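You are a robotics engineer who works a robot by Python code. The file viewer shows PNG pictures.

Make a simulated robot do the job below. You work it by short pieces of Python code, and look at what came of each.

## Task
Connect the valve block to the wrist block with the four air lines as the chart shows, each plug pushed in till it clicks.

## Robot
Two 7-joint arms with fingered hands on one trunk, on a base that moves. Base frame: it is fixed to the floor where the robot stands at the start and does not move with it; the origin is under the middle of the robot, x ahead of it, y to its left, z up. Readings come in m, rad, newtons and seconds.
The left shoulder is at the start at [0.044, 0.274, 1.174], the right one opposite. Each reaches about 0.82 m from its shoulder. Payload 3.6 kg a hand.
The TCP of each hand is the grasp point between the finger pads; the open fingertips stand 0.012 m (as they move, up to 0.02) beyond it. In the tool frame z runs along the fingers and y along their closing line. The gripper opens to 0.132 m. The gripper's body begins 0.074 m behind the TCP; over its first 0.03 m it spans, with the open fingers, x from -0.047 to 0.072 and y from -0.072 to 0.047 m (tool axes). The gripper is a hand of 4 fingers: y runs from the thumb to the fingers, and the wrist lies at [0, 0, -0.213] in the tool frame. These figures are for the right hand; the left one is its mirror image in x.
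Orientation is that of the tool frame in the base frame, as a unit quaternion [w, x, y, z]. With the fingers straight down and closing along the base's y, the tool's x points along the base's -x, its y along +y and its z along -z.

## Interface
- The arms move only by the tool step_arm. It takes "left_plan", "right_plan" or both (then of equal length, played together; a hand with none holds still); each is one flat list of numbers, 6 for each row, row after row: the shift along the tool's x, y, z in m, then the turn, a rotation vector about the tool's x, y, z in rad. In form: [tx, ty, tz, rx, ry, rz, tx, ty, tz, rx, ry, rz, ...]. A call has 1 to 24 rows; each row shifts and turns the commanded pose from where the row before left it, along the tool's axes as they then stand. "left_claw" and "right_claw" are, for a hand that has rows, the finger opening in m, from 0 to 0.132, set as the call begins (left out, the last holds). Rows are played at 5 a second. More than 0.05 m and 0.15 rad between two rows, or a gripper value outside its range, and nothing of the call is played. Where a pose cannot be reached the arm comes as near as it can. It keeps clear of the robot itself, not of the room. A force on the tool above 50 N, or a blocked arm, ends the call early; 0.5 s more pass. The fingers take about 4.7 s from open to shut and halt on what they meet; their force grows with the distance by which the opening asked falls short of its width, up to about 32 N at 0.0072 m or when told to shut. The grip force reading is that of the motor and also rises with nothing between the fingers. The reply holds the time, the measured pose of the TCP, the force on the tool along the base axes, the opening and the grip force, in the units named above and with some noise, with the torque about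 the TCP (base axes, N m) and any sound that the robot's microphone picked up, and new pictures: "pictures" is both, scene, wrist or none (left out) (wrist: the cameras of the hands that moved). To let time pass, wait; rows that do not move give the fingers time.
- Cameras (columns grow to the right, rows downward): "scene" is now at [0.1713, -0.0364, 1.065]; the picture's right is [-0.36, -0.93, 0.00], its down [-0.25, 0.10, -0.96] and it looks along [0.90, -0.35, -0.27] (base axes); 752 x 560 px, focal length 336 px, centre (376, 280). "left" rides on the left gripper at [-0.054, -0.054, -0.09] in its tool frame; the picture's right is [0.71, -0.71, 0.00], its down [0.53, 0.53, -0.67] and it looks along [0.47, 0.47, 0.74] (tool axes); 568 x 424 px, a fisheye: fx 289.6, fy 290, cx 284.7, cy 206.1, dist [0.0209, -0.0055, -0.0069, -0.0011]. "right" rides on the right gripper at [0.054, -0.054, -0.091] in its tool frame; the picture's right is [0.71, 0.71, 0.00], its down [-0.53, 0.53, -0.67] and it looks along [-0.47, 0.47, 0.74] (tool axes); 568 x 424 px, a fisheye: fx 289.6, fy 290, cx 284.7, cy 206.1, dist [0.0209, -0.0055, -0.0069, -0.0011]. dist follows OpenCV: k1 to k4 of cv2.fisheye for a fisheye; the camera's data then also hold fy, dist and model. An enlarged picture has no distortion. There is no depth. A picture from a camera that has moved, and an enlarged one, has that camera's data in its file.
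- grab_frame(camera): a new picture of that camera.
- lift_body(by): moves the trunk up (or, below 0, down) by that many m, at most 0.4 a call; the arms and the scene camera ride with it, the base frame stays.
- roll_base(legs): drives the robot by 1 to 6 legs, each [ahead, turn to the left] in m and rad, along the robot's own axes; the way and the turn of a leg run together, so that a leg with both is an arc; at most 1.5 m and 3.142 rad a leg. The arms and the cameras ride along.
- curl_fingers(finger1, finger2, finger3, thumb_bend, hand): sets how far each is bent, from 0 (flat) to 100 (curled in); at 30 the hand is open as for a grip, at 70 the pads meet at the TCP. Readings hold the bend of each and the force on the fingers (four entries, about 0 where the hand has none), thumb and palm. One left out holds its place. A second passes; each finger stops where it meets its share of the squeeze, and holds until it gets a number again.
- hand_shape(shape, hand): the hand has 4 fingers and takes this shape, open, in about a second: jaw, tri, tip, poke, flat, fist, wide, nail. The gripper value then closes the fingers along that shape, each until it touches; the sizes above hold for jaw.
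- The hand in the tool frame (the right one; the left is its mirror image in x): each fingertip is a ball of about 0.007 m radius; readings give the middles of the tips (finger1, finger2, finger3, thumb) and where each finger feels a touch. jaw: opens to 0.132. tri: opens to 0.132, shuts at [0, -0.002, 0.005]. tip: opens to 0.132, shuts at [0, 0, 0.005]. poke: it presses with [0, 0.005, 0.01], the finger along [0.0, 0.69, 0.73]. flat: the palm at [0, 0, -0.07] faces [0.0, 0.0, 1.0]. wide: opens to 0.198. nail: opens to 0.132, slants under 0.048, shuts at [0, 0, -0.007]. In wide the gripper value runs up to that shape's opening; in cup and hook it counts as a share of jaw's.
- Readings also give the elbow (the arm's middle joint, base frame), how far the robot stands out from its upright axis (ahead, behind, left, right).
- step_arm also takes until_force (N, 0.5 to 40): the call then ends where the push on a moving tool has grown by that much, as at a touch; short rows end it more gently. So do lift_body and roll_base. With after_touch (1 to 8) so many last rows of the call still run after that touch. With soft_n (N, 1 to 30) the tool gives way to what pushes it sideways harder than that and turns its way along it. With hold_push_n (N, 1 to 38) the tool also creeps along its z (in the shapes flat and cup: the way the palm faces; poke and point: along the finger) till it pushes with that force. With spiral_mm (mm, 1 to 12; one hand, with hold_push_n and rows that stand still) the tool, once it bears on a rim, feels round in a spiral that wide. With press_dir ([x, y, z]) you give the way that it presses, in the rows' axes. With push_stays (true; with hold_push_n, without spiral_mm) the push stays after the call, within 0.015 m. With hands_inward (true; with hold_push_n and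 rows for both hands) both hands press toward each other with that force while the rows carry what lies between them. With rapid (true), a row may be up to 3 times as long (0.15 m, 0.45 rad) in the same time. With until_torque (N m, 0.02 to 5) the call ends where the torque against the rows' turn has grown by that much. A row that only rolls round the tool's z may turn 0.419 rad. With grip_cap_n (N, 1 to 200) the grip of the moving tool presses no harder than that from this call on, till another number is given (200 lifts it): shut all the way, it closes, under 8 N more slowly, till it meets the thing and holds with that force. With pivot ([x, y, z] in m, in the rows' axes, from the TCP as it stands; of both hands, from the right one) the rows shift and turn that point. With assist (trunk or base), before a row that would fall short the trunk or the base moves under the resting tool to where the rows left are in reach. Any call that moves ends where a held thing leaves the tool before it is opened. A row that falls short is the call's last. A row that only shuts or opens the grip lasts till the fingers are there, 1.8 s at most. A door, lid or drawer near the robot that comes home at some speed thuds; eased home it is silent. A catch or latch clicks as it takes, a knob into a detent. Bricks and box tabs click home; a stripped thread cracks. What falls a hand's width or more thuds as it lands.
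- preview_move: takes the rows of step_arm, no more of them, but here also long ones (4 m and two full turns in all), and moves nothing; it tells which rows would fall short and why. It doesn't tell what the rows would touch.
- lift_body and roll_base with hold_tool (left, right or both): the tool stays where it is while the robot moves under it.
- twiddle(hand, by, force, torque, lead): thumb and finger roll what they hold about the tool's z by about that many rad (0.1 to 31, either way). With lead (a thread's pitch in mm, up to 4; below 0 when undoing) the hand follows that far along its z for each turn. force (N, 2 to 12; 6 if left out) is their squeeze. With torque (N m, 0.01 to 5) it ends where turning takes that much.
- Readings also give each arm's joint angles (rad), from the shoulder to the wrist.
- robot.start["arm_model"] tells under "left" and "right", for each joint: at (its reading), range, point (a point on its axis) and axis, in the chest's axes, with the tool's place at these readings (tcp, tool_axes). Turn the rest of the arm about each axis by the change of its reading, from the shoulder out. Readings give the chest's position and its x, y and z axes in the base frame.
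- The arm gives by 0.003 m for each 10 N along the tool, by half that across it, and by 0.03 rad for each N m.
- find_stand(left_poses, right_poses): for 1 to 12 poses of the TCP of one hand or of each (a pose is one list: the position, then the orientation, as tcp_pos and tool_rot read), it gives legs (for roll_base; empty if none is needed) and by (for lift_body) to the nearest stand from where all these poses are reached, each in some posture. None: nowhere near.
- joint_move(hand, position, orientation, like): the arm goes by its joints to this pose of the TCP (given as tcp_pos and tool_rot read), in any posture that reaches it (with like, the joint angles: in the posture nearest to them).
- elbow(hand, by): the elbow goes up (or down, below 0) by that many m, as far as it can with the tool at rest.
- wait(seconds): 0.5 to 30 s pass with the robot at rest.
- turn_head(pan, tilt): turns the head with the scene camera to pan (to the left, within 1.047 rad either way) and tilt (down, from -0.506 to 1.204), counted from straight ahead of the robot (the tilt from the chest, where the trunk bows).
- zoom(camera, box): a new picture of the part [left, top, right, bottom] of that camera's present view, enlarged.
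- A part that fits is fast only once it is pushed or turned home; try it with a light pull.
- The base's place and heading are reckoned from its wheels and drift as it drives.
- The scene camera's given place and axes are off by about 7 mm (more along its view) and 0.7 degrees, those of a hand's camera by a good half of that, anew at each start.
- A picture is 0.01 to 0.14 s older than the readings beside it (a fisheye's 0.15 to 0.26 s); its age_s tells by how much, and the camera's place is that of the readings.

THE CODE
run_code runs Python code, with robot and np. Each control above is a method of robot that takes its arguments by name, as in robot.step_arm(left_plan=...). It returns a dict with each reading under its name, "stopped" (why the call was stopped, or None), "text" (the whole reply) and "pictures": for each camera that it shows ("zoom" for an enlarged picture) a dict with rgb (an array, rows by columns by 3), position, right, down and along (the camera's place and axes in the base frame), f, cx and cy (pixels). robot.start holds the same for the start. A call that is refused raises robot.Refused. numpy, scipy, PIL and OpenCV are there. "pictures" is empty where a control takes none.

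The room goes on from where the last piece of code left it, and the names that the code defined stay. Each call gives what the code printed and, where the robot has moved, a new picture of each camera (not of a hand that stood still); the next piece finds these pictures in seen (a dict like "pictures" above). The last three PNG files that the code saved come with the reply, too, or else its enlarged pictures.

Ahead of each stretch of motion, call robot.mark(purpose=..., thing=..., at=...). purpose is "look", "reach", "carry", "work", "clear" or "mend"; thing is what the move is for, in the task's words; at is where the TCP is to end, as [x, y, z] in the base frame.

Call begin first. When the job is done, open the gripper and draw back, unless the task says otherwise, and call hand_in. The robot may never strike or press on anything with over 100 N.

Request:
begin()

```text
The code runs in /workdir/runs/start0.
time_s: 0.0
left_tcp_pos: [0.4195, -0.0135, 1.2291]
left_tool_rot: [0.0, 0.0, 1.0, 0.0]
left_force: [0.2, 1.1, 0.8]
left_ft_torque: [0.03, 0.01, 0.04]
left_width: 0.1317
left_grasp_force: 0.1
left_shape: jaw
left_bend: [30.0, 30.0, 30.0, 30.0]
left_finger forces: [0.0, 0.0, 0.0, 0.1, 0.0, 0.1]
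left_fingertips: [[-0.0724, -0.0002, 0.0046], [0.0002, 0.0729, 0.0057], [0.0729, -0.0004, 0.0054], [0.0003, -0.0732, 0.0053]]
left_joint angles: [2.096, 0.408, -1.11, 1.098, -1.176, 1.936, -0.302]
left_elbow: [0.3125, 0.2324, 1.3287]
right_tcp_pos: [0.2986, -0.3311, 1.2433]
right_tool_rot: [-0.001, 0.0, 1.0, 0.001]
right_force: [0.1, 0.7, 0.8]
right_ft_torque: [0.03, 0.02, -0.01]
right_width: 0.132
right_grasp_force: 0.2
right_shape: jaw
right_bend: [30.0, 30.0, 30.0, 30.0]
right_finger forces: [0.0, 0.0, 0.1, 0.0, 0.1, 0.1]
right_fingertips: [[0.072, 0.0, 0.0057], [0.0, 0.0724, 0.0052], [-0.0716, -0.0007, 0.0045], [-0.0002, -0.0737, 0.0054]]
right_joint angles: [0.134, 2.56, 0.342, 1.813, -0.501, 1.637, 2.028]
right_elbow: [0.035, -0.4435, 1.4142]
trunk travel left (down, up): [-0.422, 0.254]
robot x, y, heading: [-0.0015, 0.0029, 0.0]
stands out: [0.499, 0.253, 0.341, 0.521]
chest position: [0.0072, 0.0012, 1.1453]
chest axes: [[0.9995, 0.0, -0.0303], [0.0, 1.0, 0.0], [0.0303, 0.0, 0.9995]]
head pan, tilt: [-0.368, 0.274]
at 0 s; pictures: scene, right, left
```

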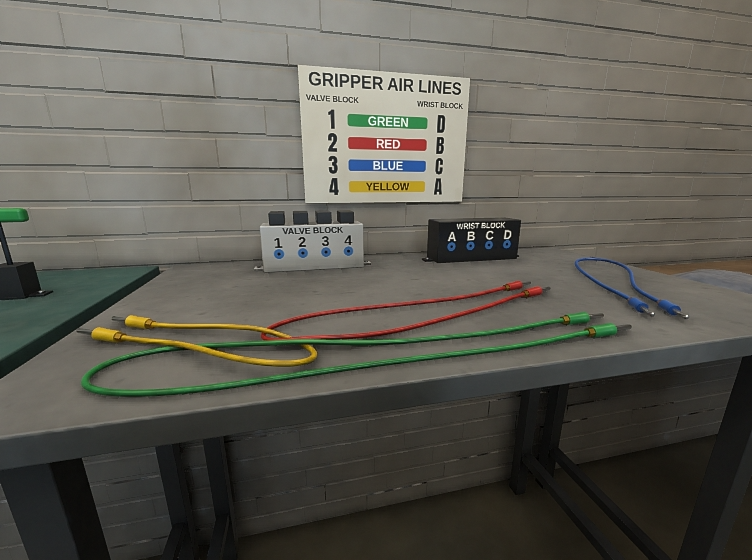

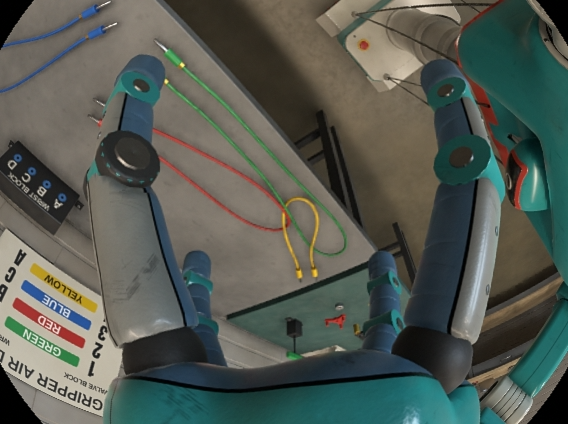

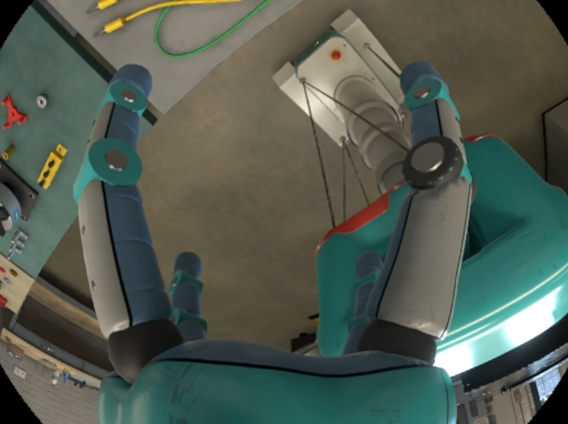

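```python
print(robot.start.keys())
print(robot.start['arm_model'])
for k,v in robot.start['pictures'].items():
    print(k,{a:b for a,b in v.items() if a!='rgb'})
z1=robot.zoom(camera='scene',box=[250,190,390,290])
z2=robot.zoom(camera='scene',box=[410,190,550,290])
z3=robot.zoom(camera='scene',box=[490,250,700,370])
print(z1['text'])
print({a:b for a,b in z1['pictures']['zoom'].items() if a!='rgb'})
```

```text
dict_keys(['stopped', 'text', 'time_s', 'left_tcp_pos', 'left_tool_rot', 'left_force', 'left_ft_torque', 'left_width', 'left_grasp_force', 'left_shape', 'left_bend', 'left_finger forces', 'left_fingertips', 'left_joint angles', 'left_elbow', 'right_tcp_pos', 'right_tool_rot', 'right_force', 'right_ft_torque', 'right_width', 'right_grasp_force', 'right_shape', 'right_bend', 'right_finger forces', 'right_fingertips', 'right_joint angles', 'right_elbow', 'trunk travel left (down, up)', 'robot x, y, heading', 'stands out', 'chest position', 'chest axes', 'head pan, tilt', 'pictures', 'arm_model'])
{'left': {'at': [2.09649, 0.40753, -1.11055, 1.09816, -1.17548, 1.9354, -0.30124], 'range': [[-1.15192, 2.96706], [-0.40143, 2.56563], [-2.56563, 2.56563], [0.03491, 2.51327], [-2.86234, 2.86234], [-2.00713, 2.00713], [-3.00197, 3.00197]], 'point': [[0.0192, 0.2146, 0.0015], [0.0365, 0.2737, 0.0303], [0.117, 0.2695, 0.078], [0.3006, 0.2312, 0.1935], [0.3494, 0.1608, 0.2384], [0.4017, -0.0138, 0.3099], [0.4034, -0.0138, 0.2549]], 'axis': [[0.0002, -0.9554, -0.2955], [-0.5024, -0.2556, 0.826], [-0.8596, 0.0448, -0.509], [0.4915, -0.1999, -0.8476], [-0.2669, 0.8919, -0.3651], [0.9543, 0.2975, 0.0289], [-0.0303, 0.0003, 0.9995]], 'slides': [False, False, False, False, False, False, False], 'tcp': [0.4082, -0.0139, 0.0971], 'tool_axes': [[-0.9995, -0.0008, -0.0303], [-0.0008,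 1.0, -0.0003], [0.0303, -0.0003, -0.9995]]}, 'right': {'at': [0.13387, 2.5604, 0.34278, 1.81357, -0.50161, 1.63764, 2.02755], 'range': [[-1.15192, 2.96706], [-0.40143, 2.56563], [-2.56563, 2.56563], [0.03491, 2.51327], [-2.86234, 2.86234], [-2.00713, 2.00713], [-3.00197, 3.00197]], 'point': [[0.0192, -0.2145, 0.0015], [0.0218, -0.2825, 0.0017], [0.0138, -0.334, 0.0794], [0.0214, -0.4451, 0.2696], [0.1075, -0.4178, 0.3039], [0.2824, -0.3316, 0.3224], [0.2841, -0.3315, 0.2674]], 'axis': [[-0.0002, -0.9553, 0.2956], [-0.991, -0.0394, -0.1281], [-0.0855, -0.5506, 0.8304], [-0.4303, 0.7721, 0.4677], [0.8928, 0.4404, 0.0944], [-0.4413, 0.8973, -0.0125], [0.0304, 0.001, -0.9995]], 'slides': [False, False, False, False, False, False, False], 'tcp': [0.2889, -0.3314, 0.1096], 'tool_axes': [[-0.9995, -0.0004, -0.0304], [-0.0005, 1.0, 0.001], [0.0304, 0.001, -0.9995]]}}
scene {'position': array([ 0.1713, -0.0364,  1.065 ]), 'right': array([-3.592e-01, -9.333e-01,  2.000e-04]), 'down': array([-0.2536,  0.0974, -0.9624]), 'along': array([ 0.8981, -0.3458, -0.2717]), 'f': 336.4, 'cx': 376.0, 'cy': 280.0, 'age_s': 0.117}
right {'position': array([ 0.246 , -0.3875,  1.3351]), 'right': array([-0.7082,  0.706 ,  0.0011]), 'down': array([0.5264, 0.527 , 0.6673]), 'along': array([ 0.4705,  0.4732, -0.7449]), 'f': 289.6, 'cx': 284.7, 'cy': 206.1, 'fy': 290.0, 'dist': array([ 0.0209, -0.0055, -0.0069, -0.0011]), 'model': 'fisheye', 'age_s': 0.207}
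left {'position': array([ 0.4726, -0.0683,  1.3186]), 'right': array([-0.7061, -0.7081,  0.0009]), 'down': array([-0.5263,  0.5258,  0.6683]), 'along': array([-0.4736,  0.4715, -0.7439]), 'f': 289.6, 'cx': 284.7, 'cy': 206.1, 'fy': 290.0, 'dist': array([ 0.0209, -0.0055, -0.0069, -0.0011]), 'model': 'fisheye', 'age_s': 0.245}
5.37 times; it has an f, cx and cy of its own
{'position': array([ 0.1713, -0.0364,  1.065 ]), 'right': array([-3.592e-01, -9.333e-01,  2.000e-04]), 'down': array([-0.2536,  0.0974, -0.9624]), 'along': array([ 0.8981, -0.3458, -0.2717]), 'f': 1806.9, 'cx': 676.8, 'cy': 494.9, 'age_s': 0.117}
at 0 s; pictures: 002_zoom.png, 003_zoom.png, 004_zoom.png
```

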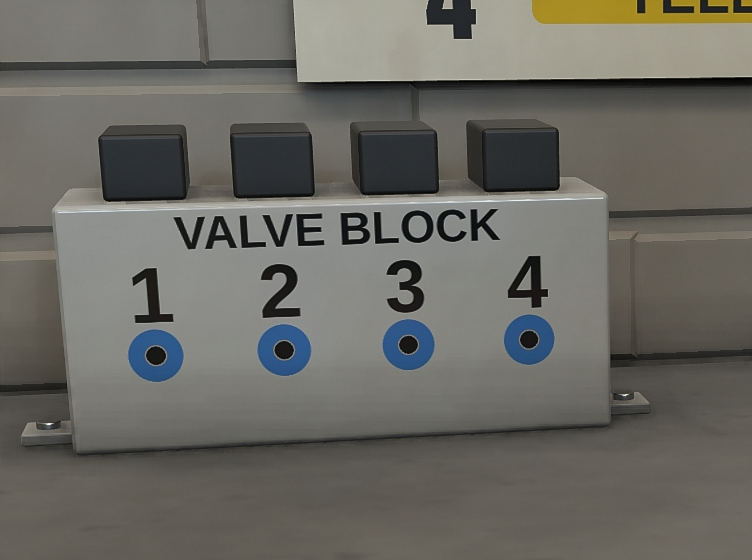

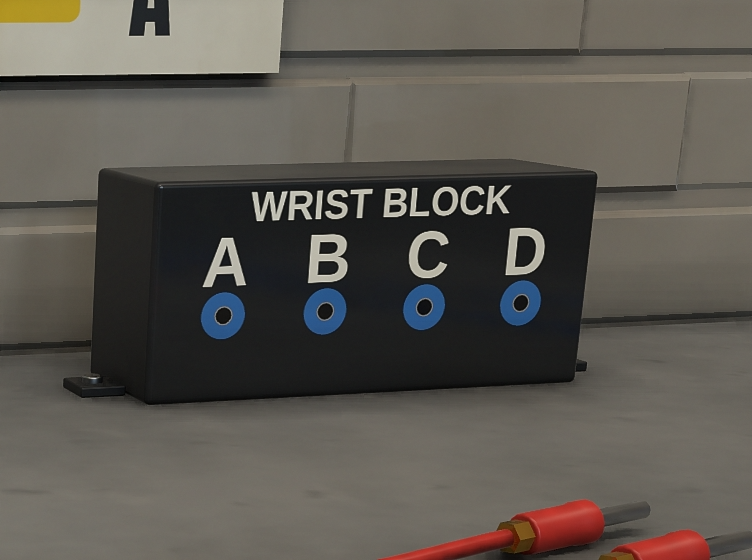

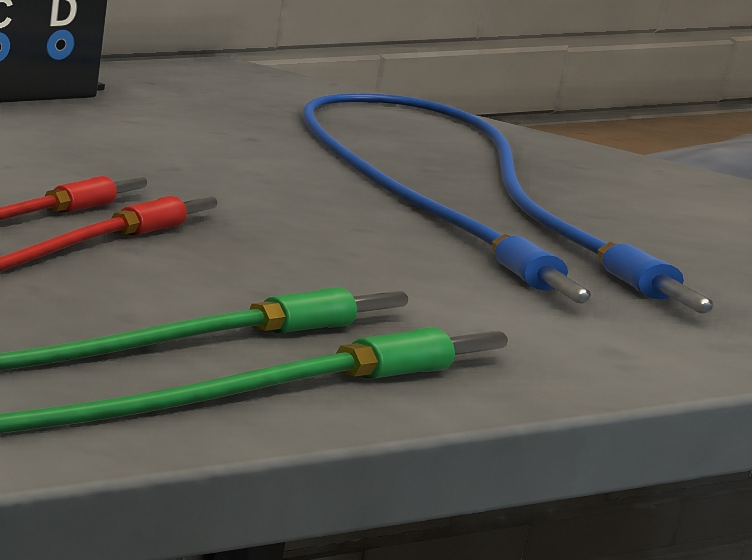

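```python
z4=robot.zoom(camera='scene',box=[60,280,200,390])
z5=robot.zoom(camera='scene',box=[200,290,360,400])
z6=robot.zoom(camera='scene',box=[280,50,490,210])
```

```text
at 0 s; pictures: 005_zoom.png, 006_zoom.png, 007_zoom.png
```

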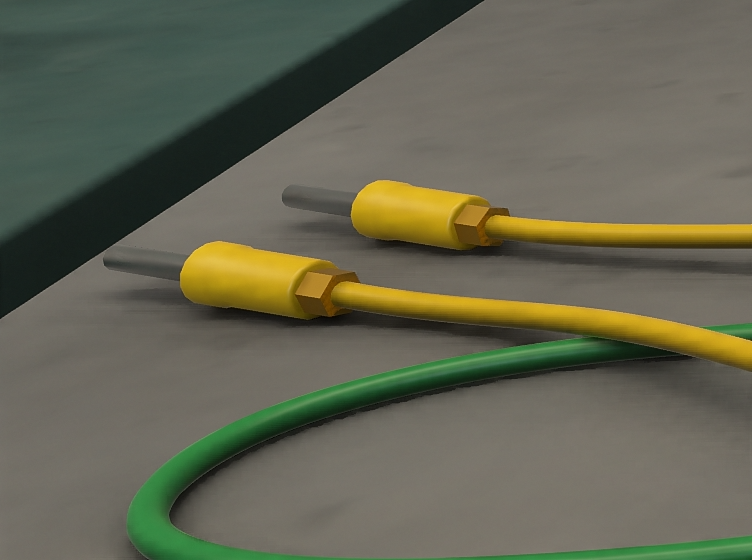

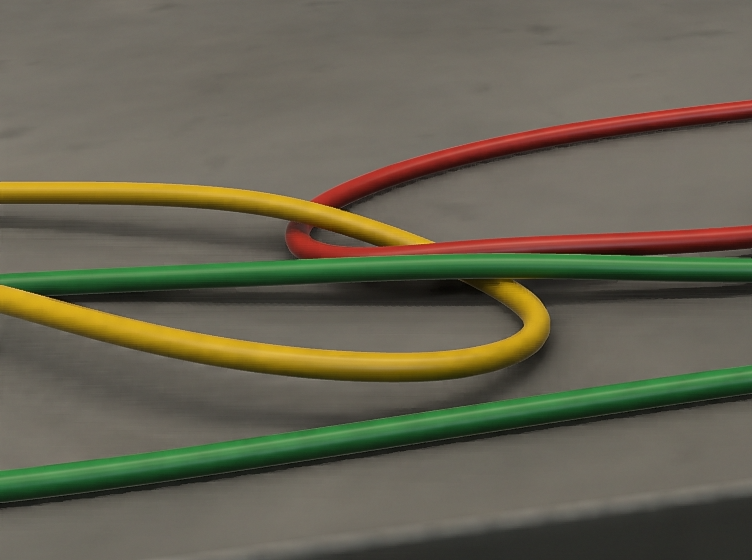

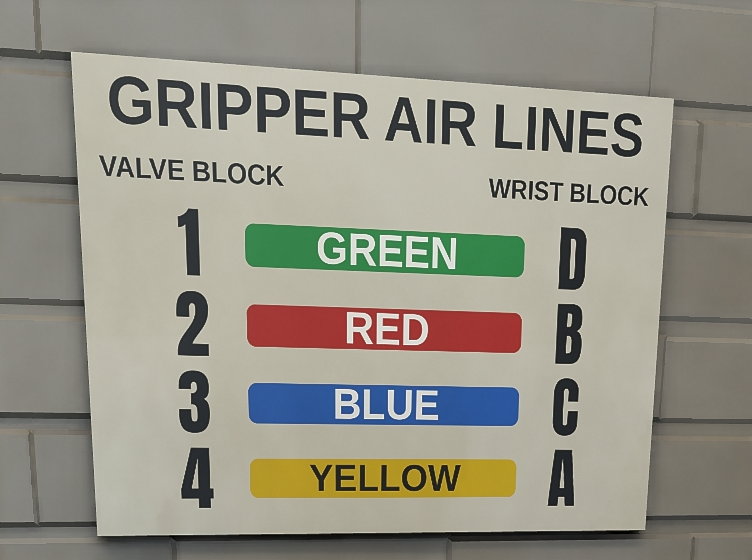

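```python
r1=robot.zoom(camera='right',box=[0,120,130,250])
r2=robot.zoom(camera='right',box=[60,0,220,140])
r3=robot.zoom(camera='right',box=[240,180,370,300])
for r in (r1,r2,r3): print({a:b for a,b in r['pictures']['zoom'].items() if a!='rgb'})
```

```text
{'position': array([ 0.246 , -0.3875,  1.3351]), 'right': array([-0.7082,  0.706 ,  0.0011]), 'down': array([0.5264, 0.527 , 0.6673]), 'along': array([ 0.4705,  0.4732, -0.7449]), 'f': 585.6, 'cx': 912.6, 'cy': 354.1, 'age_s': 0.207}
{'position': array([ 0.246 , -0.3875,  1.3351]), 'right': array([-0.7082,  0.706 ,  0.0011]), 'down': array([0.5264, 0.527 , 0.6673]), 'along': array([ 0.4705,  0.4732, -0.7449]), 'f': 544.5, 'cx': 693.6, 'cy': 665.7, 'age_s': 0.207}
{'position': array([ 0.246 , -0.3875,  1.3351]), 'right': array([-0.7082,  0.706 ,  0.0011]), 'down': array([0.5264, 0.527 , 0.6673]), 'along': array([ 0.4705,  0.4732, -0.7449]), 'f': 1197.1, 'cx': 192.3, 'cy': 133.2, 'age_s': 0.207}
at 0 s; pictures: 008_zoom.png, 009_zoom.png, 010_zoom.png
```

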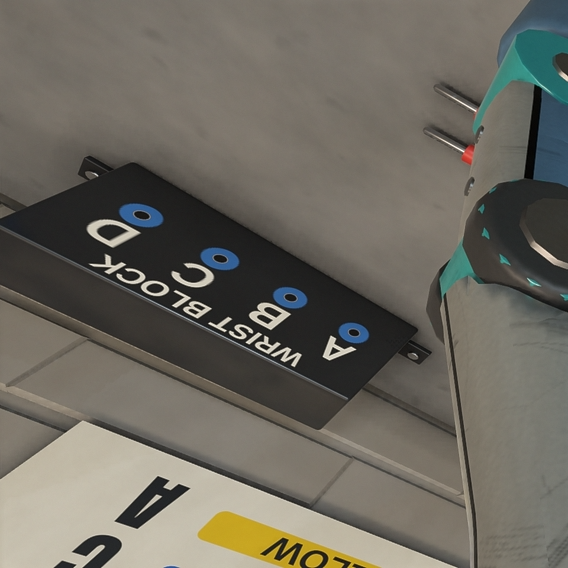

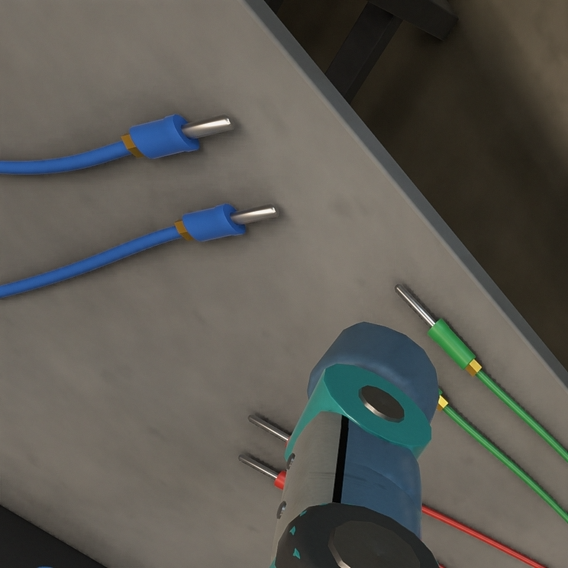

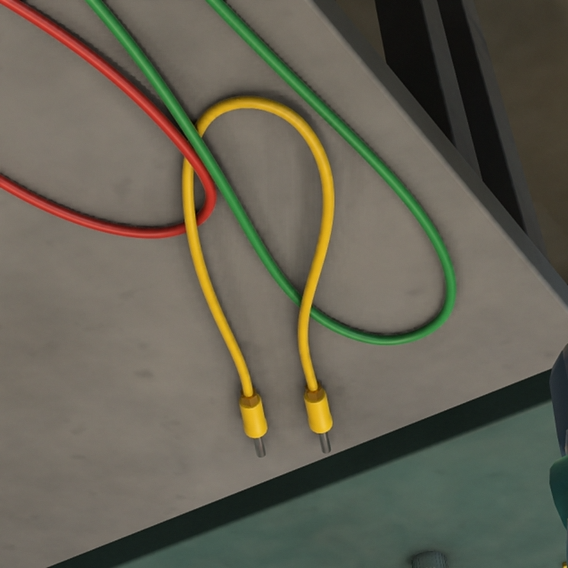

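```python
import cv2
from scipy.spatial.transform import Rotation as Rot
np.set_printoptions(precision=4,suppress=True,linewidth=160)
def P(r): 
    p=r['pictures']; return p['zoom'] if 'zoom' in p else list(p.values())[0]
def ray(c,u,v):
    if c.get('model')=='fisheye':
        K=np.array([[c['f'],0,c['cx']],[0,c['fy'],c['cy']],[0,0,1.]])
        x,y=cv2.fisheye.undistortPoints(np.array([[[u,v]]],float),K,np.array(c['dist'],float))[0,0]
    else:
        x=(u-c['cx'])/c['f']; y=(v-c['cy'])/c['f']
    d=c['along']+x*c['right']+y*c['down']
    return np.array(c['position']),d/np.linalg.norm(d)
def proj(c,p):
    d=np.array(p)-c['position']; x,y,z=d@c['right'],d@c['down'],d@c['along']
    if c.get('model')=='fisheye':
        r=np.hypot(x,y); th=np.arctan2(r,z); k=c['dist']
        td=th*(1+k[0]*th**2+k[1]*th**4+k[2]*th**6+k[3]*th**8)
        return np.array([c['cx']+c['f']*td*x/max(r,1e-9),c['cy']+c['fy']*td*y/max(r,1e-9)])
    return np.array([c['cx']+c['f']*x/z,c['cy']+c['f']*y/z])
def tri(*obs):
    A=np.zeros((3,3));b=np.zeros(3);rs=[ray(c,*uv) for c,uv in obs]
    for o,d in rs:
        M=np.eye(3)-np.outer(d,d);A+=M;b+=M@o
    p=np.linalg.solve(A,b)
    return p,[round(float(np.linalg.norm(np.cross(p-o,d))),4) for o,d in rs]
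def onz(c,uv,z):
    o,d=ray(c,*uv); return o+d*(z-o[2])/d[2]
Z1,Z2,Z3,Z4,Z5=map(P,(z1,z2,z3,z4,z5)); R1,R2,R3=map(P,(r1,r2,r3))
for n,a,b in [('A',(223,315),(353,332)),('B',(325,311),(290,297)),('C',(424,306),(220,258)),('D',(520,302),(141,215))]:
    print(n,*tri((Z2,a),(R1,b)))
print('blue tip R',*tri((Z3,(708,305)),(R2,(231,124))))
print('blue tip L',*tri((Z3,(586,295)),(R2,(276,211))))
print('green near tip',*tri((Z3,(507,339)),(R2,(398,287))))
print('red near tip',*tri((Z3,(217,202)),(R2,(250,417))))
print('red far tip',*tri((Z3,(147,182)),(R2,(240,457))))
print('yel near tip',*tri((Z4,(105,257)),(R3,(327,451))))
print('yel far tip',*tri((Z4,(283,195)),(R3,(262,456))))
```

```text
A [ 0.864  -0.5054  0.917 ] [0.0048, 0.0048]
B [ 0.8562 -0.5552  0.9173] [0.0046, 0.0046]
C [ 0.848  -0.6047  0.9179] [0.0046, 0.0046]
D [ 0.8414 -0.6549  0.918 ] [0.0044, 0.0044]
blue tip R [ 0.4198 -0.5929  0.89  ] [0.0006, 0.0006]
blue tip L [ 0.4432 -0.561   0.8897] [0.001, 0.001]
green near tip [ 0.4271 -0.4892  0.889 ] [0.0008, 0.0008]
red near tip [ 0.5919 -0.5328  0.8876] [0.002, 0.002]
red far tip [ 0.6324 -0.5284  0.8873] [0.0022, 0.0022]
yel near tip [0.6718 0.1718 0.884 ] [0.0056, 0.0056]
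yel far tip [0.7073 0.1458 0.8832] [0.0054, 0.0054]
at 0 s; pictures: none, as the robot has not moved
```

```python
from PIL import Image, ImageDraw
S=robot.start['pictures']['scene']; RC=robot.start['pictures']['right']; LC=robot.start['pictures']['left']
def projN(c,Pts):
    d=Pts-c['position']; x,y,z=d@c['right'],d@c['down'],d@c['along']
    if c.get('model')=='fisheye':
        r=np.hypot(x,y); th=np.arctan2(r,z); k=c['dist']
        td=th*(1+k[0]*th**2+k[1]*th**4+k[2]*th**6+k[3]*th**8)
        u=c['cx']+c['f']*td*x/np.maximum(r,1e-9); v=c['cy']+c['fy']*td*y/np.maximum(r,1e-9)
        bad=th>1.35
    else:
        u=c['cx']+c['f']*x/z; v=c['cy']+c['f']*y/z; bad=z<0.01
    u=np.where(bad,-10,u); v=np.where(bad,-10,v)
    return u,v
def topview(c,z,xr=(0.3,1.1),yr=(-1.0,0.35),s=800,grid=0.1):
    xs=np.arange(xr[1],xr[0],-1/s); ys=np.arange(yr[1],yr[0],-1/s)
    Y,X=np.meshgrid(ys,xs); Pts=np.stack([X,Y,np.full_like(X,z)],-1)
    u,v=projN(c,Pts)
    im=cv2.remap(np.ascontiguousarray(c['rgb']),u.astype(np.float32),v.astype(np.float32),cv2.INTER_CUBIC)
    im=Image.fromarray(im); d=ImageDraw.Draw(im,'RGBA')
    for gx in np.arange(np.ceil(xr[0]/grid)*grid,xr[1],grid):
        r=(xr[1]-gx)*s; d.line([(0,r),(im.width,r)],fill=(255,255,255,60)); d.text((2,r),'%.2f'%gx,fill=(255,255,255))
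    for gy in np.arange(np.ceil(yr[0]/grid)*grid,yr[1],grid):
        r=(yr[1]-gy)*s; d.line([(r,0),(r,im.height)],fill=(255,255,255,60)); d.text((r,2),'%.2f'%gy,fill=(255,255,255))
    return im
topview(S,0.883).save('t1.png'); topview(RC,0.883).save('t2.png')
for uv in [(155,355),(284,349),(408,344),(529,339)]: print(onz(Z1,uv,0.918))
for uv in [(77,453),(609,425)]: print(onz(Z1,uv,0.878))
for uv in [(148,404),(575,381)]: print(onz(Z2,uv,0.878))
l1=robot.zoom(camera='left',box=[70,0,200,70])
```

```text
[ 0.9326 -0.0989  0.918 ]
[ 0.9264 -0.1506  0.918 ]
[ 0.9185 -0.2016  0.918 ]
[ 0.9109 -0.2529  0.918 ]
[ 0.9384 -0.0651  0.878 ]
[ 0.9061 -0.2873  0.878 ]
[ 0.8792 -0.4732  0.878 ]
[ 0.8481 -0.6953  0.878 ]
at 0 s; pictures: t1.png, t2.png
```

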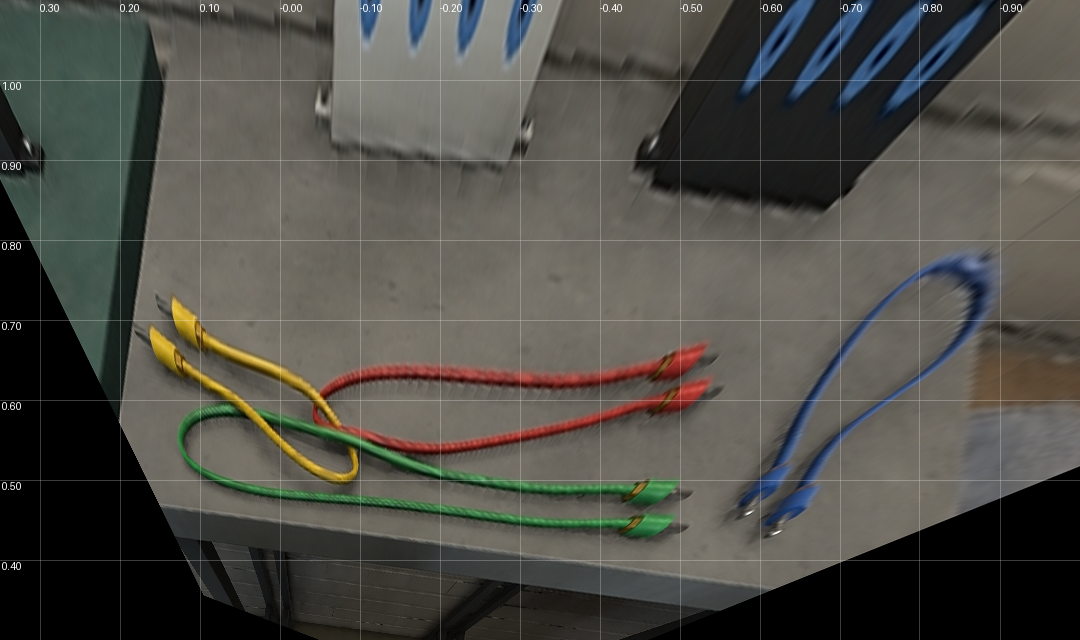

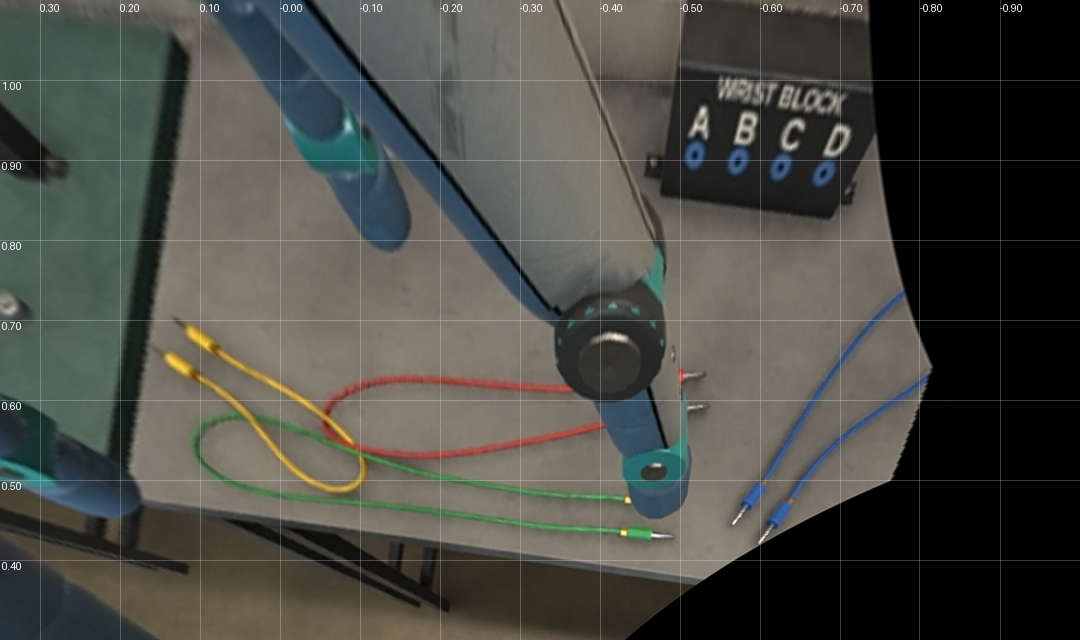

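```python
def show(r,h='right'):
    print('t',r['time_s'],'stopped',r['stopped'])
    for k in ['tcp_pos','tool_rot','force','ft_torque','width','grasp_force','shape','bend','finger forces','fingertips','joint angles','elbow']:
        print(' ',k,np.array(r[h+'_'+k]).tolist())
robot.mark(purpose='reach',thing='air line plug (pre-shape the fingers)',at=[0.2986,-0.3311,1.2433])
r=robot.curl_fingers(hand='right',finger3=100,finger2=52,thumb_bend=52)
print(r['text'])
```

```text
time_s: 2.0
left_tcp_pos: [0.4193, -0.0132, 1.2288]
left_tool_rot: [-0.001, 0.0, 1.0, 0.0]
left_force: [-0.1, -0.6, 0.3]
left_mean force: [-0.07, -0.17, -0.01]
left_ft_torque: [-0.01, 0.0, -0.01]
left_width: 0.1317
left_grasp_force: 0.1
left_shape: jaw
left_bend: [30.0, 30.0, 30.0, 30.0]
left_finger forces: [0.0, 0.0, 0.0, 0.0, 0.0, 0.0]
left_fingertips: [[-0.0724, -0.0002, 0.0046], [0.0002, 0.0729, 0.0057], [0.0729, -0.0004, 0.0054], [0.0003, -0.0732, 0.0053]]
left_joint angles: [2.096, 0.408, -1.11, 1.1, -1.175, 1.936, -0.3]
left_elbow: [0.314, 0.2317, 1.3294]
right_tcp_pos: [0.3001, -0.3319, 1.2461]
right_tool_rot: [-0.001, 0.0, 1.0, 0.001]
right_force: [0.3, -0.2, -0.6]
right_mean force: [0.1, 0.03, 0.11]
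right_ft_torque: [-0.04, 0.01, 0.0]
right_width: 0.0657
right_grasp_force: 0.0
right_shape: fingers
right_bend: [30.0, 52.0, 92.0, 52.0]
right_finger forces: [0.1, 0.0, 0.0, 0.1, 0.1, 0.0]
right_fingertips: [[0.072, 0.0, 0.0057], [0.0008, 0.0372, 0.0046], [0.0179, -0.0001, -0.0243], [-0.0001, -0.036, 0.0047]]
right_joint angles: [0.136, 2.56, 0.342, 1.81, -0.501, 1.644, 2.026]
right_elbow: [0.0344, -0.4434, 1.412]
trunk travel left (down, up): [-0.422, 0.254]
robot x, y, heading: [-0.0015, 0.0029, 0.0]
stands out: [0.499, 0.253, 0.341, 0.521]
chest position: [0.0072, 0.0011, 1.1453]
chest axes: [[0.9995, 0.0, -0.0303], [0.0, 1.0, 0.0], [0.0303, 0.0, 0.9995]]
head pan, tilt: [-0.368, 0.274]
at 2 s; pictures: scene, right
```

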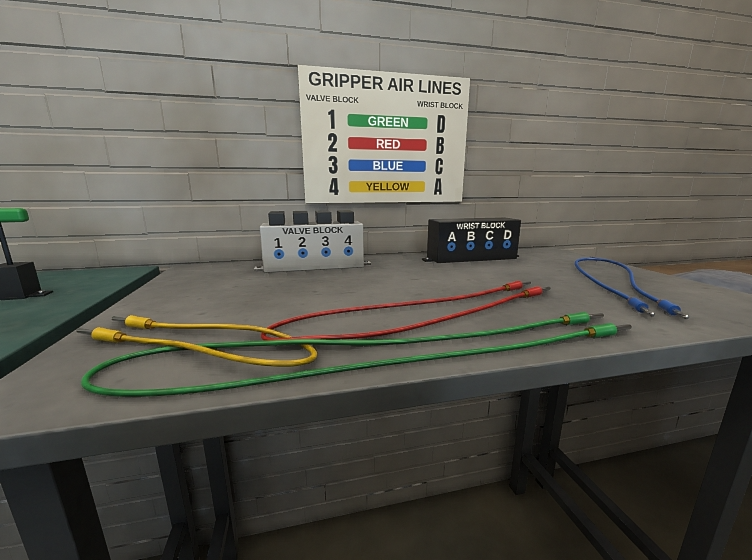

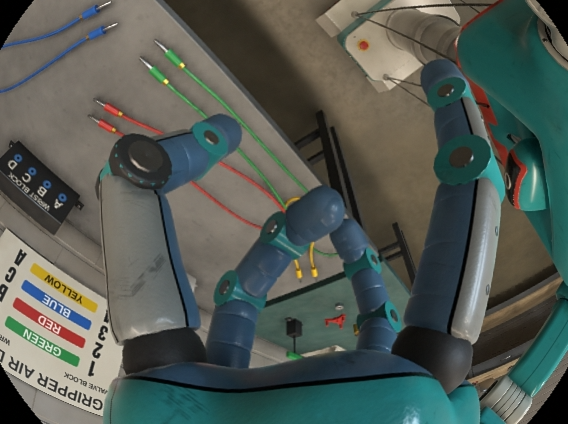

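```python
def RT(r,h='right'):
    q=r[h+'_tool_rot']; return Rot.from_quat([q[1],q[2],q[3],q[0]]).as_matrix(),np.array(r[h+'_tcp_pos'],float)
def intool(c,R,p):
    d=dict(c); d['position']=R.T@(c['position']-p)
    for k in('right','down','along'): d[k]=R.T@c[k]
    return d
def onplane(c,uv,n,dd):
    o,d=ray(c,*uv); n=np.array(n,float); return o+d*(dd-o@n)/(d@n)
R_,p_=RT(r); CT=intool(seen['right'],R_,p_)
print(CT['position'],CT['right'],CT['down'],CT['along'])
print('thumb30',[onplane(CT,uv,[1,0,0],d) for uv,d in [((126,153),0.012),((141,86),0.008),((146,72),0)]])
print('thumb52',[onplane(CT,uv,[1,0,0],d) for uv,d in [((139,156),0.012),((213,135),0.008),((224,131),0)]])
print('f1 30',[onplane(CT,uv,[0,1,0],d) for uv,d in [((461,158),-0.009),((446,90),-0.008),((441,77),0)]])
print('f3 92',[onplane(CT,uv,[0,1,0],d) for uv,d in [((227,286),-0.009),((272,228),-0.008),((322,208),0)]])
print('f2 52',[onplane(CT,uv,[1,0,0],d) for uv,d in [((396,319),0.009),((376,261),0.008),((345,228),0)]])
for t in r['right_fingertips']: print(proj(CT,t))
g=robot.grab_frame(camera='right'); print(g.keys())
zz=robot.zoom(camera='right',box=[90,60,470,400])
```

```text
[ 0.0529 -0.0551 -0.0893] [0.7076 0.7066 0.0014] [-0.5248  0.5267 -0.6687] [-0.4734  0.4724  0.7434]
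thumb30 [array([ 0.012 , -0.0587, -0.0444]), array([ 0.008 , -0.0684, -0.0134]), array([ 0.    , -0.0738,  0.0103])]
thumb52 [array([ 0.012 , -0.0561, -0.0428]), array([ 0.008 , -0.0417, -0.0107]), array([ 0.    , -0.0358,  0.011 ])]
f1 30 [array([ 0.0593, -0.009 , -0.0429]), array([ 0.0693, -0.008 , -0.0167]), array([0.0749, 0.    , 0.0043])]
f3 92 [array([-0.0216, -0.009 , -0.0359]), array([-0.0004, -0.008 , -0.0215]), array([ 0.0155,  0.    , -0.0175])]
f2 52 [array([ 0.009 ,  0.0549, -0.0391]), array([ 0.008 ,  0.0504, -0.0095]), array([0.    , 0.0411, 0.0113])]
[433.1685  80.2735]
[343.5725 233.3136]
[329.6491 218.3455]
[220.4636 138.6842]
dict_keys(['stopped', 'text', 'taken', 'pictures'])
at 2 s; pictures: 015_zoom.png
```

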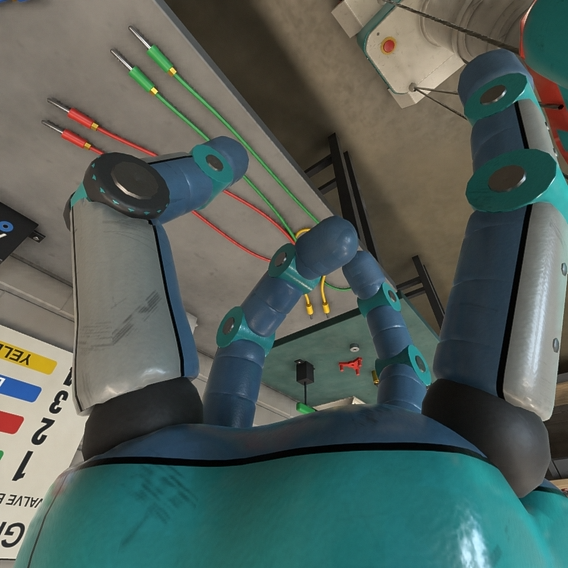

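```python
from scipy.optimize import least_squares
AM=robot.start['arm_model']
def fk_chest(q,h='right'):
    m=AM[h]; R=np.eye(3); t=np.zeros(3); pts=[]
    for i in range(7):
        a=np.array(m['axis'][i]); a/=np.linalg.norm(a); p=np.array(m['point'][i])
        pts.append(R@p+t)
        Ri=Rot.from_rotvec(a*(q[i]-m['at'][i])).as_matrix()
        t=R@(p-Ri@p)+t; R=R@Ri
    return R@np.array(m['tool_axes']).T, R@np.array(m['tcp'])+t, np.array(pts)
CA=np.array(r['chest axes']).T; CP=np.array(r['chest position'])
Rr,pp,pts=fk_chest(r['right_joint angles']); print(CA@Rr, CA@pp+CP, r['right_tcp_pos'], CA@pts[3]+CP, r['right_elbow'])
def Rz(a): return Rot.from_rotvec([0,0,a]).as_matrix()
def toolR(yaw,tilt):
    s,c=np.sin(tilt),np.cos(tilt)
    return Rz(yaw)@np.array([[c,0,s],[0,-1,0],[s,0,-c]]).T
def ik(Rw,pw,q0,CAw,CPw,h='right',w=0.002):
    lo,hi=np.array(AM[h]['range']).T
    Rc=CAw.T@Rw; pc=CAw.T@(pw-CPw); q0=np.clip(q0,lo+0.06,hi-0.06)
    def f(q):
        R,p,_=fk_chest(q,h)
        return np.r_[p-pc,0.2*Rot.from_matrix(R.T@Rc).as_rotvec(),w*(q-q0)]
    s=least_squares(f,q0,bounds=(lo+0.05,hi-0.05),max_nfev=60)
    return s.x,np.linalg.norm(s.fun[:6]),CAw@fk_chest(s.x,h)[2][3]+CPw
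print(fk_chest(np.zeros(7)))
q1=robot.zoom(camera='right',box=[130,30,200,100])
q2=robot.zoom(camera='right',box=[280,250,335,300])
for q in(q1,q2): print({a:b for a,b in P(q).items() if a!='rgb'})
```

```text
[[-0.9999 -0.0004 -0.0015]
 [-0.0003  1.      0.0007]
 [ 0.0015  0.0007 -0.9999]] [ 0.2985 -0.331   1.2474] [0.3001, -0.3319, 1.2461] [ 0.0364 -0.4441  1.4141] [0.0344, -0.4434, 1.412]
(array([[ 0.0001,  1.    ,  0.0006],
       [ 1.    , -0.    , -0.0001],
       [-0.0001,  0.0006, -1.    ]]), array([ 0.0196, -0.2826, -0.8114]), array([[ 0.0192, -0.2145,  0.0015],
       [ 0.0191, -0.2825,  0.0015],
       [ 0.0192, -0.2826, -0.092 ],
       [ 0.0485, -0.2825, -0.3105],
       [ 0.0194, -0.2826, -0.4026],
       [ 0.0195, -0.2825, -0.5985],
       [ 0.0195, -0.2826, -0.6535]]))
{'position': array([ 0.2474, -0.3872,  1.3354]), 'right': array([-0.7076,  0.7066,  0.0014]), 'down': array([0.5261, 0.5254, 0.6687]), 'along': array([ 0.4719,  0.4739, -0.7434]), 'f': 1487.0, 'cx': 1024.5, 'cy': 1152.4, 'age_s': 0.221}
{'position': array([ 0.2474, -0.3872,  1.3354]), 'right': array([-0.7076,  0.7066,  0.0014]), 'down': array([0.5261, 0.5254, 0.6687]), 'along': array([ 0.4719,  0.4739, -0.7434]), 'f': 2118.9, 'cx': 109.6, 'cy': -235.9, 'age_s': 0.221}
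at 2 s; pictures: 016_zoom.png, 017_zoom.png
```

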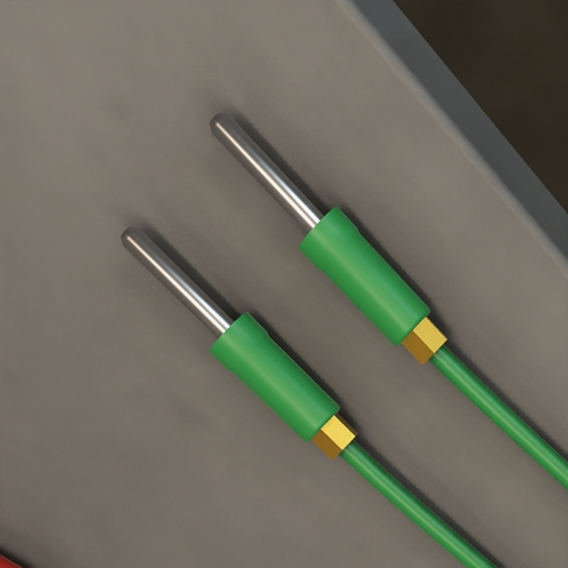

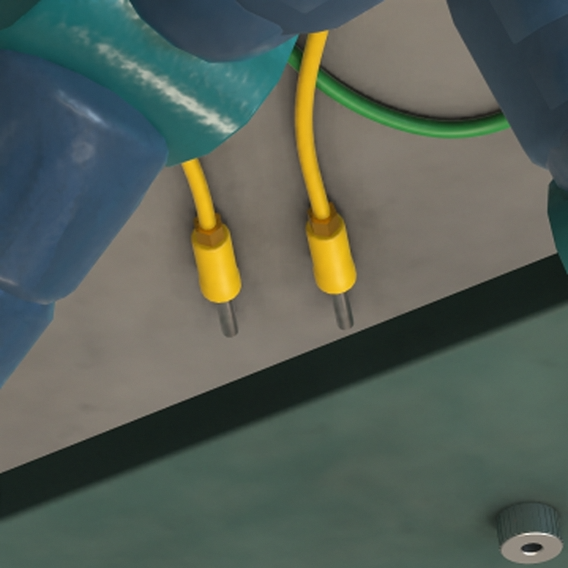

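```python
Q1=P(q1)
for pts in [[(214,116),(317,227),(415,331),(434,350)],[(125,230),(228,331),(324,427),(343,446)]]:
    a=[onz(Q1,uv,0.888) for uv in pts]; print(a,[np.linalg.norm(a[i]-a[i+1]).round(4) for i in range(3)])
print(np.linalg.norm(onz(Q1,(299,247),.888)-onz(Q1,(337,207),.888)), onz(Q1,(299,247),.888)-onz(Q1,(337,207),.888))
YT=np.radians(-8.3); U=Rz(YT)[:,0]; V=Rz(YT)[:,1]
def uv2w(u,v,z): return U*u+V*v+np.array([0,0,z])
targets={'yf':(0.655,0.217,0.887,65),'yn':(0.618,0.231,0.887,65),'rf':(0.694,-0.394,.887,-75),'rn':(0.655,-0.405,.887,-75),'gn':(0.49,-0.383,.887,-85),'gf':(.535,-.382,.887,-85),'bl':(.56,-.515,.887,151),'br':(.54,-.548,.887,151),
'p1':(.904,.034,.918,0),'p4':(.904,-.117,.918,0),'pA':(.904,-.375,.918,0),'pD':(.904,-.527,.918,0)}
rng=np.random.default_rng(0)
lo,hi=np.array(AM['right']['range']).T
def bestik(Rw,pw,CAw,CPw,n=12):
    out=[]
    for i in range(n):
        q0=np.array([0.8,0.8,0,1.2,0,0,0])+rng.normal(size=7)*[.5,.5,.5,.3,1.2,1,1.5]
        q,e,el=ik(Rw,pw,q0,CAw,CPw,w=0.0005)
        out.append((round(e,3),-min(np.min(q-lo),np.min(hi-q)),q,el))
    out.sort(key=lambda x:x[:2]); return out
for ub,vb,dz in [(0.22,0.0,0.0)]:
    CAw=Rz(YT)@CA; CPw=uv2w(ub+0.008,vb,1.145+dz)
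    for k,(u,v,z,y) in targets.items():
        o=bestik(toolR(YT+np.radians(y),np.radians(45)),uv2w(u,v,z),CAw,CPw)
        for x in o[:2]: print(k,x[0],round(-x[1],2),x[2].round(2),x[3].round(2))
```

```text
[array([ 0.4289, -0.4898,  0.888 ]), array([ 0.4329, -0.4602,  0.888 ]), array([ 0.4368, -0.4298,  0.888 ]), array([ 0.4373, -0.4237,  0.888 ])] [np.float64(0.0299), np.float64(0.0307), np.float64(0.0061)]
[array([ 0.4688, -0.4951,  0.888 ]), array([ 0.4725, -0.4655,  0.888 ]), array([ 0.4767, -0.4354,  0.888 ]), array([ 0.4776, -0.4291,  0.888 ])] [np.float64(0.0298), np.float64(0.0304), np.float64(0.0063)]
0.015525325563707096 [ 0.0153 -0.0026  0.    ]
yf 0.0 0.44 [ 1.22  0.04 -1.19  1.39  0.79 -0.91  2.03] [ 0.51 -0.28  1.03]
yf 0.0 0.43 [ 1.18  0.02 -1.14  1.38  0.77 -0.95  1.99] [ 0.5  -0.28  1.02]
yn 0.0 0.44 [ 1.34  0.04 -1.35  1.46 -2.37  0.87 -0.85] [ 0.52 -0.27  1.06]
yn 0.0 0.41 [ 1.21  0.01 -1.23  1.46 -2.43  0.96 -0.99] [ 0.5  -0.27  1.03]
rf 0.0 0.2 [ 0.52 -0.2   0.25  1.82 -1.03 -1.76  2.39] [ 0.38 -0.27  0.88]
rf 0.0 0.18 [ 1.29  1.03 -1.52  1.85 -2.21  1.83  0.87] [ 0.43 -0.54  1.14]
rn 0.0 0.36 [ 1.78  0.98 -2.21  2.01  1.18 -1.45 -1.96] [ 0.46 -0.51  1.25]
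rn 0.0 0.31 [ 1.49  1.1  -1.83  2.01 -2.1   1.7   1.06] [ 0.43 -0.55  1.19]
gn 0.0 0.05 [-0.02 -0.35 -0.06  2.45  1.89  1.87 -0.83] [ 0.23 -0.21  0.85]
gn 0.0 0.05 [-0.01 -0.26 -0.1   2.45 -1.21 -1.96  2.35] [ 0.23 -0.23  0.84]
gf 0.0 0.08 [ 0.13 -0.29 -0.    2.31 -1.21 -1.93  2.36] [ 0.27 -0.23  0.85]
gf 0.0 0.05 [ 0.13 -0.35  0.03  2.31  1.9   1.86 -0.8 ] [ 0.27 -0.22  0.86]
bl 0.0 0.05 [ 0.93  1.32 -1.17  1.12 -1.12  1.96  2.06] [ 0.33 -0.61  1.12]
bl 0.0 0.05 [ 0.92  1.32 -1.16  1.12  2.02 -1.96 -1.08] [ 0.33 -0.61  1.12]
br 0.0 0.14 [1.42 0.45 2.15 1.08 1.02 1.86 0.79] [ 0.51 -0.44  1.12]
br 0.0 0.05 [ 0.9   1.37 -1.2   1.08  2.01 -1.96 -1.18] [ 0.32 -0.61  1.13]
p1 0.0 0.45 [ 1.58  0.05 -1.53  0.69 -2.2   0.96 -0.31] [ 0.53 -0.25  1.13]
p1 0.0 0.42 [ 1.74  0.02 -1.97  0.69 -1.79  0.8  -0.22] [ 0.53 -0.24  1.16]
p4 0.0 0.55 [ 0.95  0.14 -0.39  1.24  0.09 -1.32  2.18] [ 0.48 -0.34  0.98]
p4 0.0 0.53 [ 1.46  0.55 -1.48  1.26 -2.33  0.99 -0.25] [ 0.52 -0.41  1.14]
pA 0.0 0.93 [ 0.85  0.84 -0.57  1.34  0.74 -1.03  2.07] [ 0.41 -0.53  1.03]
pA 0.0 0.82 [ 0.76  0.61 -0.19  1.33  0.53 -1.19  1.82] [ 0.42 -0.49  0.98]
pD 0.0 0.97 [ 1.1   1.16 -1.2   1.   -1.6   0.58 -1.46] [ 0.39 -0.58  1.13]
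pD 0.0 0.96 [ 0.97  1.1  -0.88  1.   -1.79  0.7  -1.49] [ 0.39 -0.57  1.1 ]
at 2 s; pictures: none, as the robot has not moved
```

```python
import time
# analytic-like family over the elbow swivel: sample by numeric IK on the first 4 joints, then wrist in closed form
m_=AM['right']; 
def zero_axes(h='right'):
    m=AM[h]; R=np.eye(3); ax=[]
    for i in range(7):
        a=np.array(m['axis'][i]); a/=np.linalg.norm(a); ax.append(R@a)
        R=R@Rot.from_rotvec(a*(0-m['at'][i])).as_matrix()
    return np.array(ax)
AX=zero_axes(); print(AX)
R0,T0,P0=fk_chest(np.zeros(7)); R0=Rot.from_matrix(R0).as_matrix()
SH=P0[1]; EL=P0[3]; WR=P0[5]
def rv(a,t): return Rot.from_rotvec(a*t).as_matrix()
def sp1(k,p,q):
    p=p-k*(k@p); q=q-k*(k@q); return np.arctan2(k@np.cross(p,q),p@q)
def three(k1,k2,k3,R):
    p=k3; q=R@k3; c=k1@k2
    al=(c*(k2@p)-k1@q)/(c*c-1); be=(c*(k1@q)-k2@p)/(c*c-1); n=np.cross(k1,k2)
    g2=(1-al*al-be*be-2*al*be*c)/(n@n)
    if g2<0: return []
    out=[]
    for s in(1,-1):
        z=al*k1+be*k2+s*np.sqrt(g2)*n
        t2=sp1(k2,p,z); t1=sp1(k1,z,q); Rr=(rv(k1,t1)@rv(k2,t2)).T@R
        out.append((t1,t2,sp1(k3,k2,Rr@k2)))
    return out
q4s=np.linspace(0.21,2.51,200); ds=np.array([np.linalg.norm(EL+rv(AX[3],a)@(WR-EL)-SH) for a in q4s])
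def family(Rw,pw,CAw,CPw,n=36):
    Rc=CAw.T@Rw; pc=CAw.T@(pw-CPw); w=pc-0.213*Rc[:,2]; d=np.linalg.norm(w-SH)
    if d>ds[0] or d<ds[-1]: return []
    q4=np.interp(d,ds[::-1],q4s[::-1]); w0=EL+rv(AX[3],q4)@(WR-EL)-SH; dirw=(w-SH)/d
    Ra=Rot.align_vectors([dirw],[w0/np.linalg.norm(w0)])[0].as_matrix(); out=[]
    for ps in np.linspace(0,2*np.pi,n,endpoint=False):
        Rs=rv(dirw,ps)@Ra; el=SH+Rs@(EL-SH)
        for a in three(AX[0],AX[1],AX[2],Rs):
            if np.any(np.array(a)<lo[:3]) or np.any(np.array(a)>hi[:3]): continue
            for b in three(AX[4],AX[5],AX[6],(Rs@rv(AX[3],q4)).T@Rc@R0.T):
                q=np.r_[a,q4,b]; mg=min((q-lo).min(),(hi-q).min())
                if mg>0: out.append((mg,q,CAw@el+CPw,el))
    return out
t=time.time()
for ub,vb,dz in [(0.2,0,0.1),(0.22,0,0.17),(0.25,0,0.24),(0.2,0.1,0.1),(0.2,0.1,0.17),(0.24,0.1,0.24),(0.22,0.06,0.2)]:
    CAw=Rz(YT)@CA; CPw=uv2w(ub+0.008,vb,1.145+dz); s=''
    for k,(u,v,z,y) in targets.items():
        f=[x for x in family(toolR(YT+np.radians(y),np.radians(45)),uv2w(u,v,z),CAw,CPw) if x[2][2]>0.97 and (x[3][1]<-0.27 or x[3][0]>0.25)]
        s+=' %s %.2f/%.2f'%(k,max([x[0] for x in f if x[1][5]>0],default=0),max([x[0] for x in f if x[1][5]<0],default=0))
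    print(ub,vb,dz,s)
print(time.time()-t)
```

```text
[[-0.0002 -0.9553  0.2956]
 [-1.      0.0001 -0.0006]
 [ 0.0005 -0.0001 -1.    ]
 [-0.     -1.      0.0001]
 [ 0.0006 -0.0001 -1.    ]
 [-0.     -1.      0.0001]
 [ 0.0006 -0.0001 -1.    ]]
0.2 0 0.1  yf 0.36/0.36 yn 0.35/0.35 rf 0.55/0.55 rn 0.51/0.51 gn 0.33/0.33 gf 0.40/0.40 bl 0.25/0.25 br 0.23/0.23 p1 0.00/0.00 p4 0.69/0.58 pA 0.85/0.89 pD 0.00/0.00
0.22 0 0.17  yf 0.26/0.26 yn 0.25/0.25 rf 0.55/0.55 rn 0.51/0.51 gn 0.38/0.38 gf 0.43/0.43 bl 0.00/0.00 br 0.00/0.00 p1 0.00/0.00 p4 0.60/0.50 pA 0.71/0.81 pD 0.00/0.00
0.25 0 0.24  yf 0.00/0.00 yn 0.00/0.00 rf 0.53/0.61 rn 0.50/0.57 gn 0.42/0.42 gf 0.47/0.47 bl 0.00/0.00 br 0.00/0.00 p1 0.00/0.00 p4 0.47/0.43 pA 0.44/0.72 pD 0.00/0.00
0.2 0.1 0.1  yf 0.59/0.70 yn 0.43/0.68 rf 0.63/0.63 rn 0.59/0.59 gn 0.33/0.33 gf 0.45/0.45 bl 0.00/0.00 br 0.00/0.00 p1 0.46/0.46 p4 0.65/0.74 pA 0.61/0.61 pD 0.00/0.00
0.2 0.1 0.17  yf 0.58/0.60 yn 0.37/0.59 rf 0.62/0.65 rn 0.55/0.65 gn 0.46/0.48 gf 0.52/0.52 bl 0.00/0.00 br 0.00/0.00 p1 0.00/0.00 p4 0.64/0.65 pA 0.00/0.00 pD 0.00/0.00
0.24 0.1 0.24  yf 0.34/0.52 yn 0.12/0.51 rf 0.51/0.75 rn 0.43/0.71 gn 0.41/0.52 gf 0.42/0.57 bl 0.00/0.00 br 0.00/0.00 p1 0.00/0.00 p4 0.41/0.62 pA 0.00/0.00 pD 0.00/0.00
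0.22 0.06 0.2  yf 0.44/0.44 yn 0.30/0.43 rf 0.57/0.67 rn 0.51/0.65 gn 0.42/0.41 gf 0.45/0.45 bl 0.00/0.00 br 0.00/0.00 p1 0.00/0.00 p4 0.56/0.60 pA 0.44/0.44 pD 0.00/0.00
1.4847640991210938
at 2 s; pictures: none, as the robot has not moved
```

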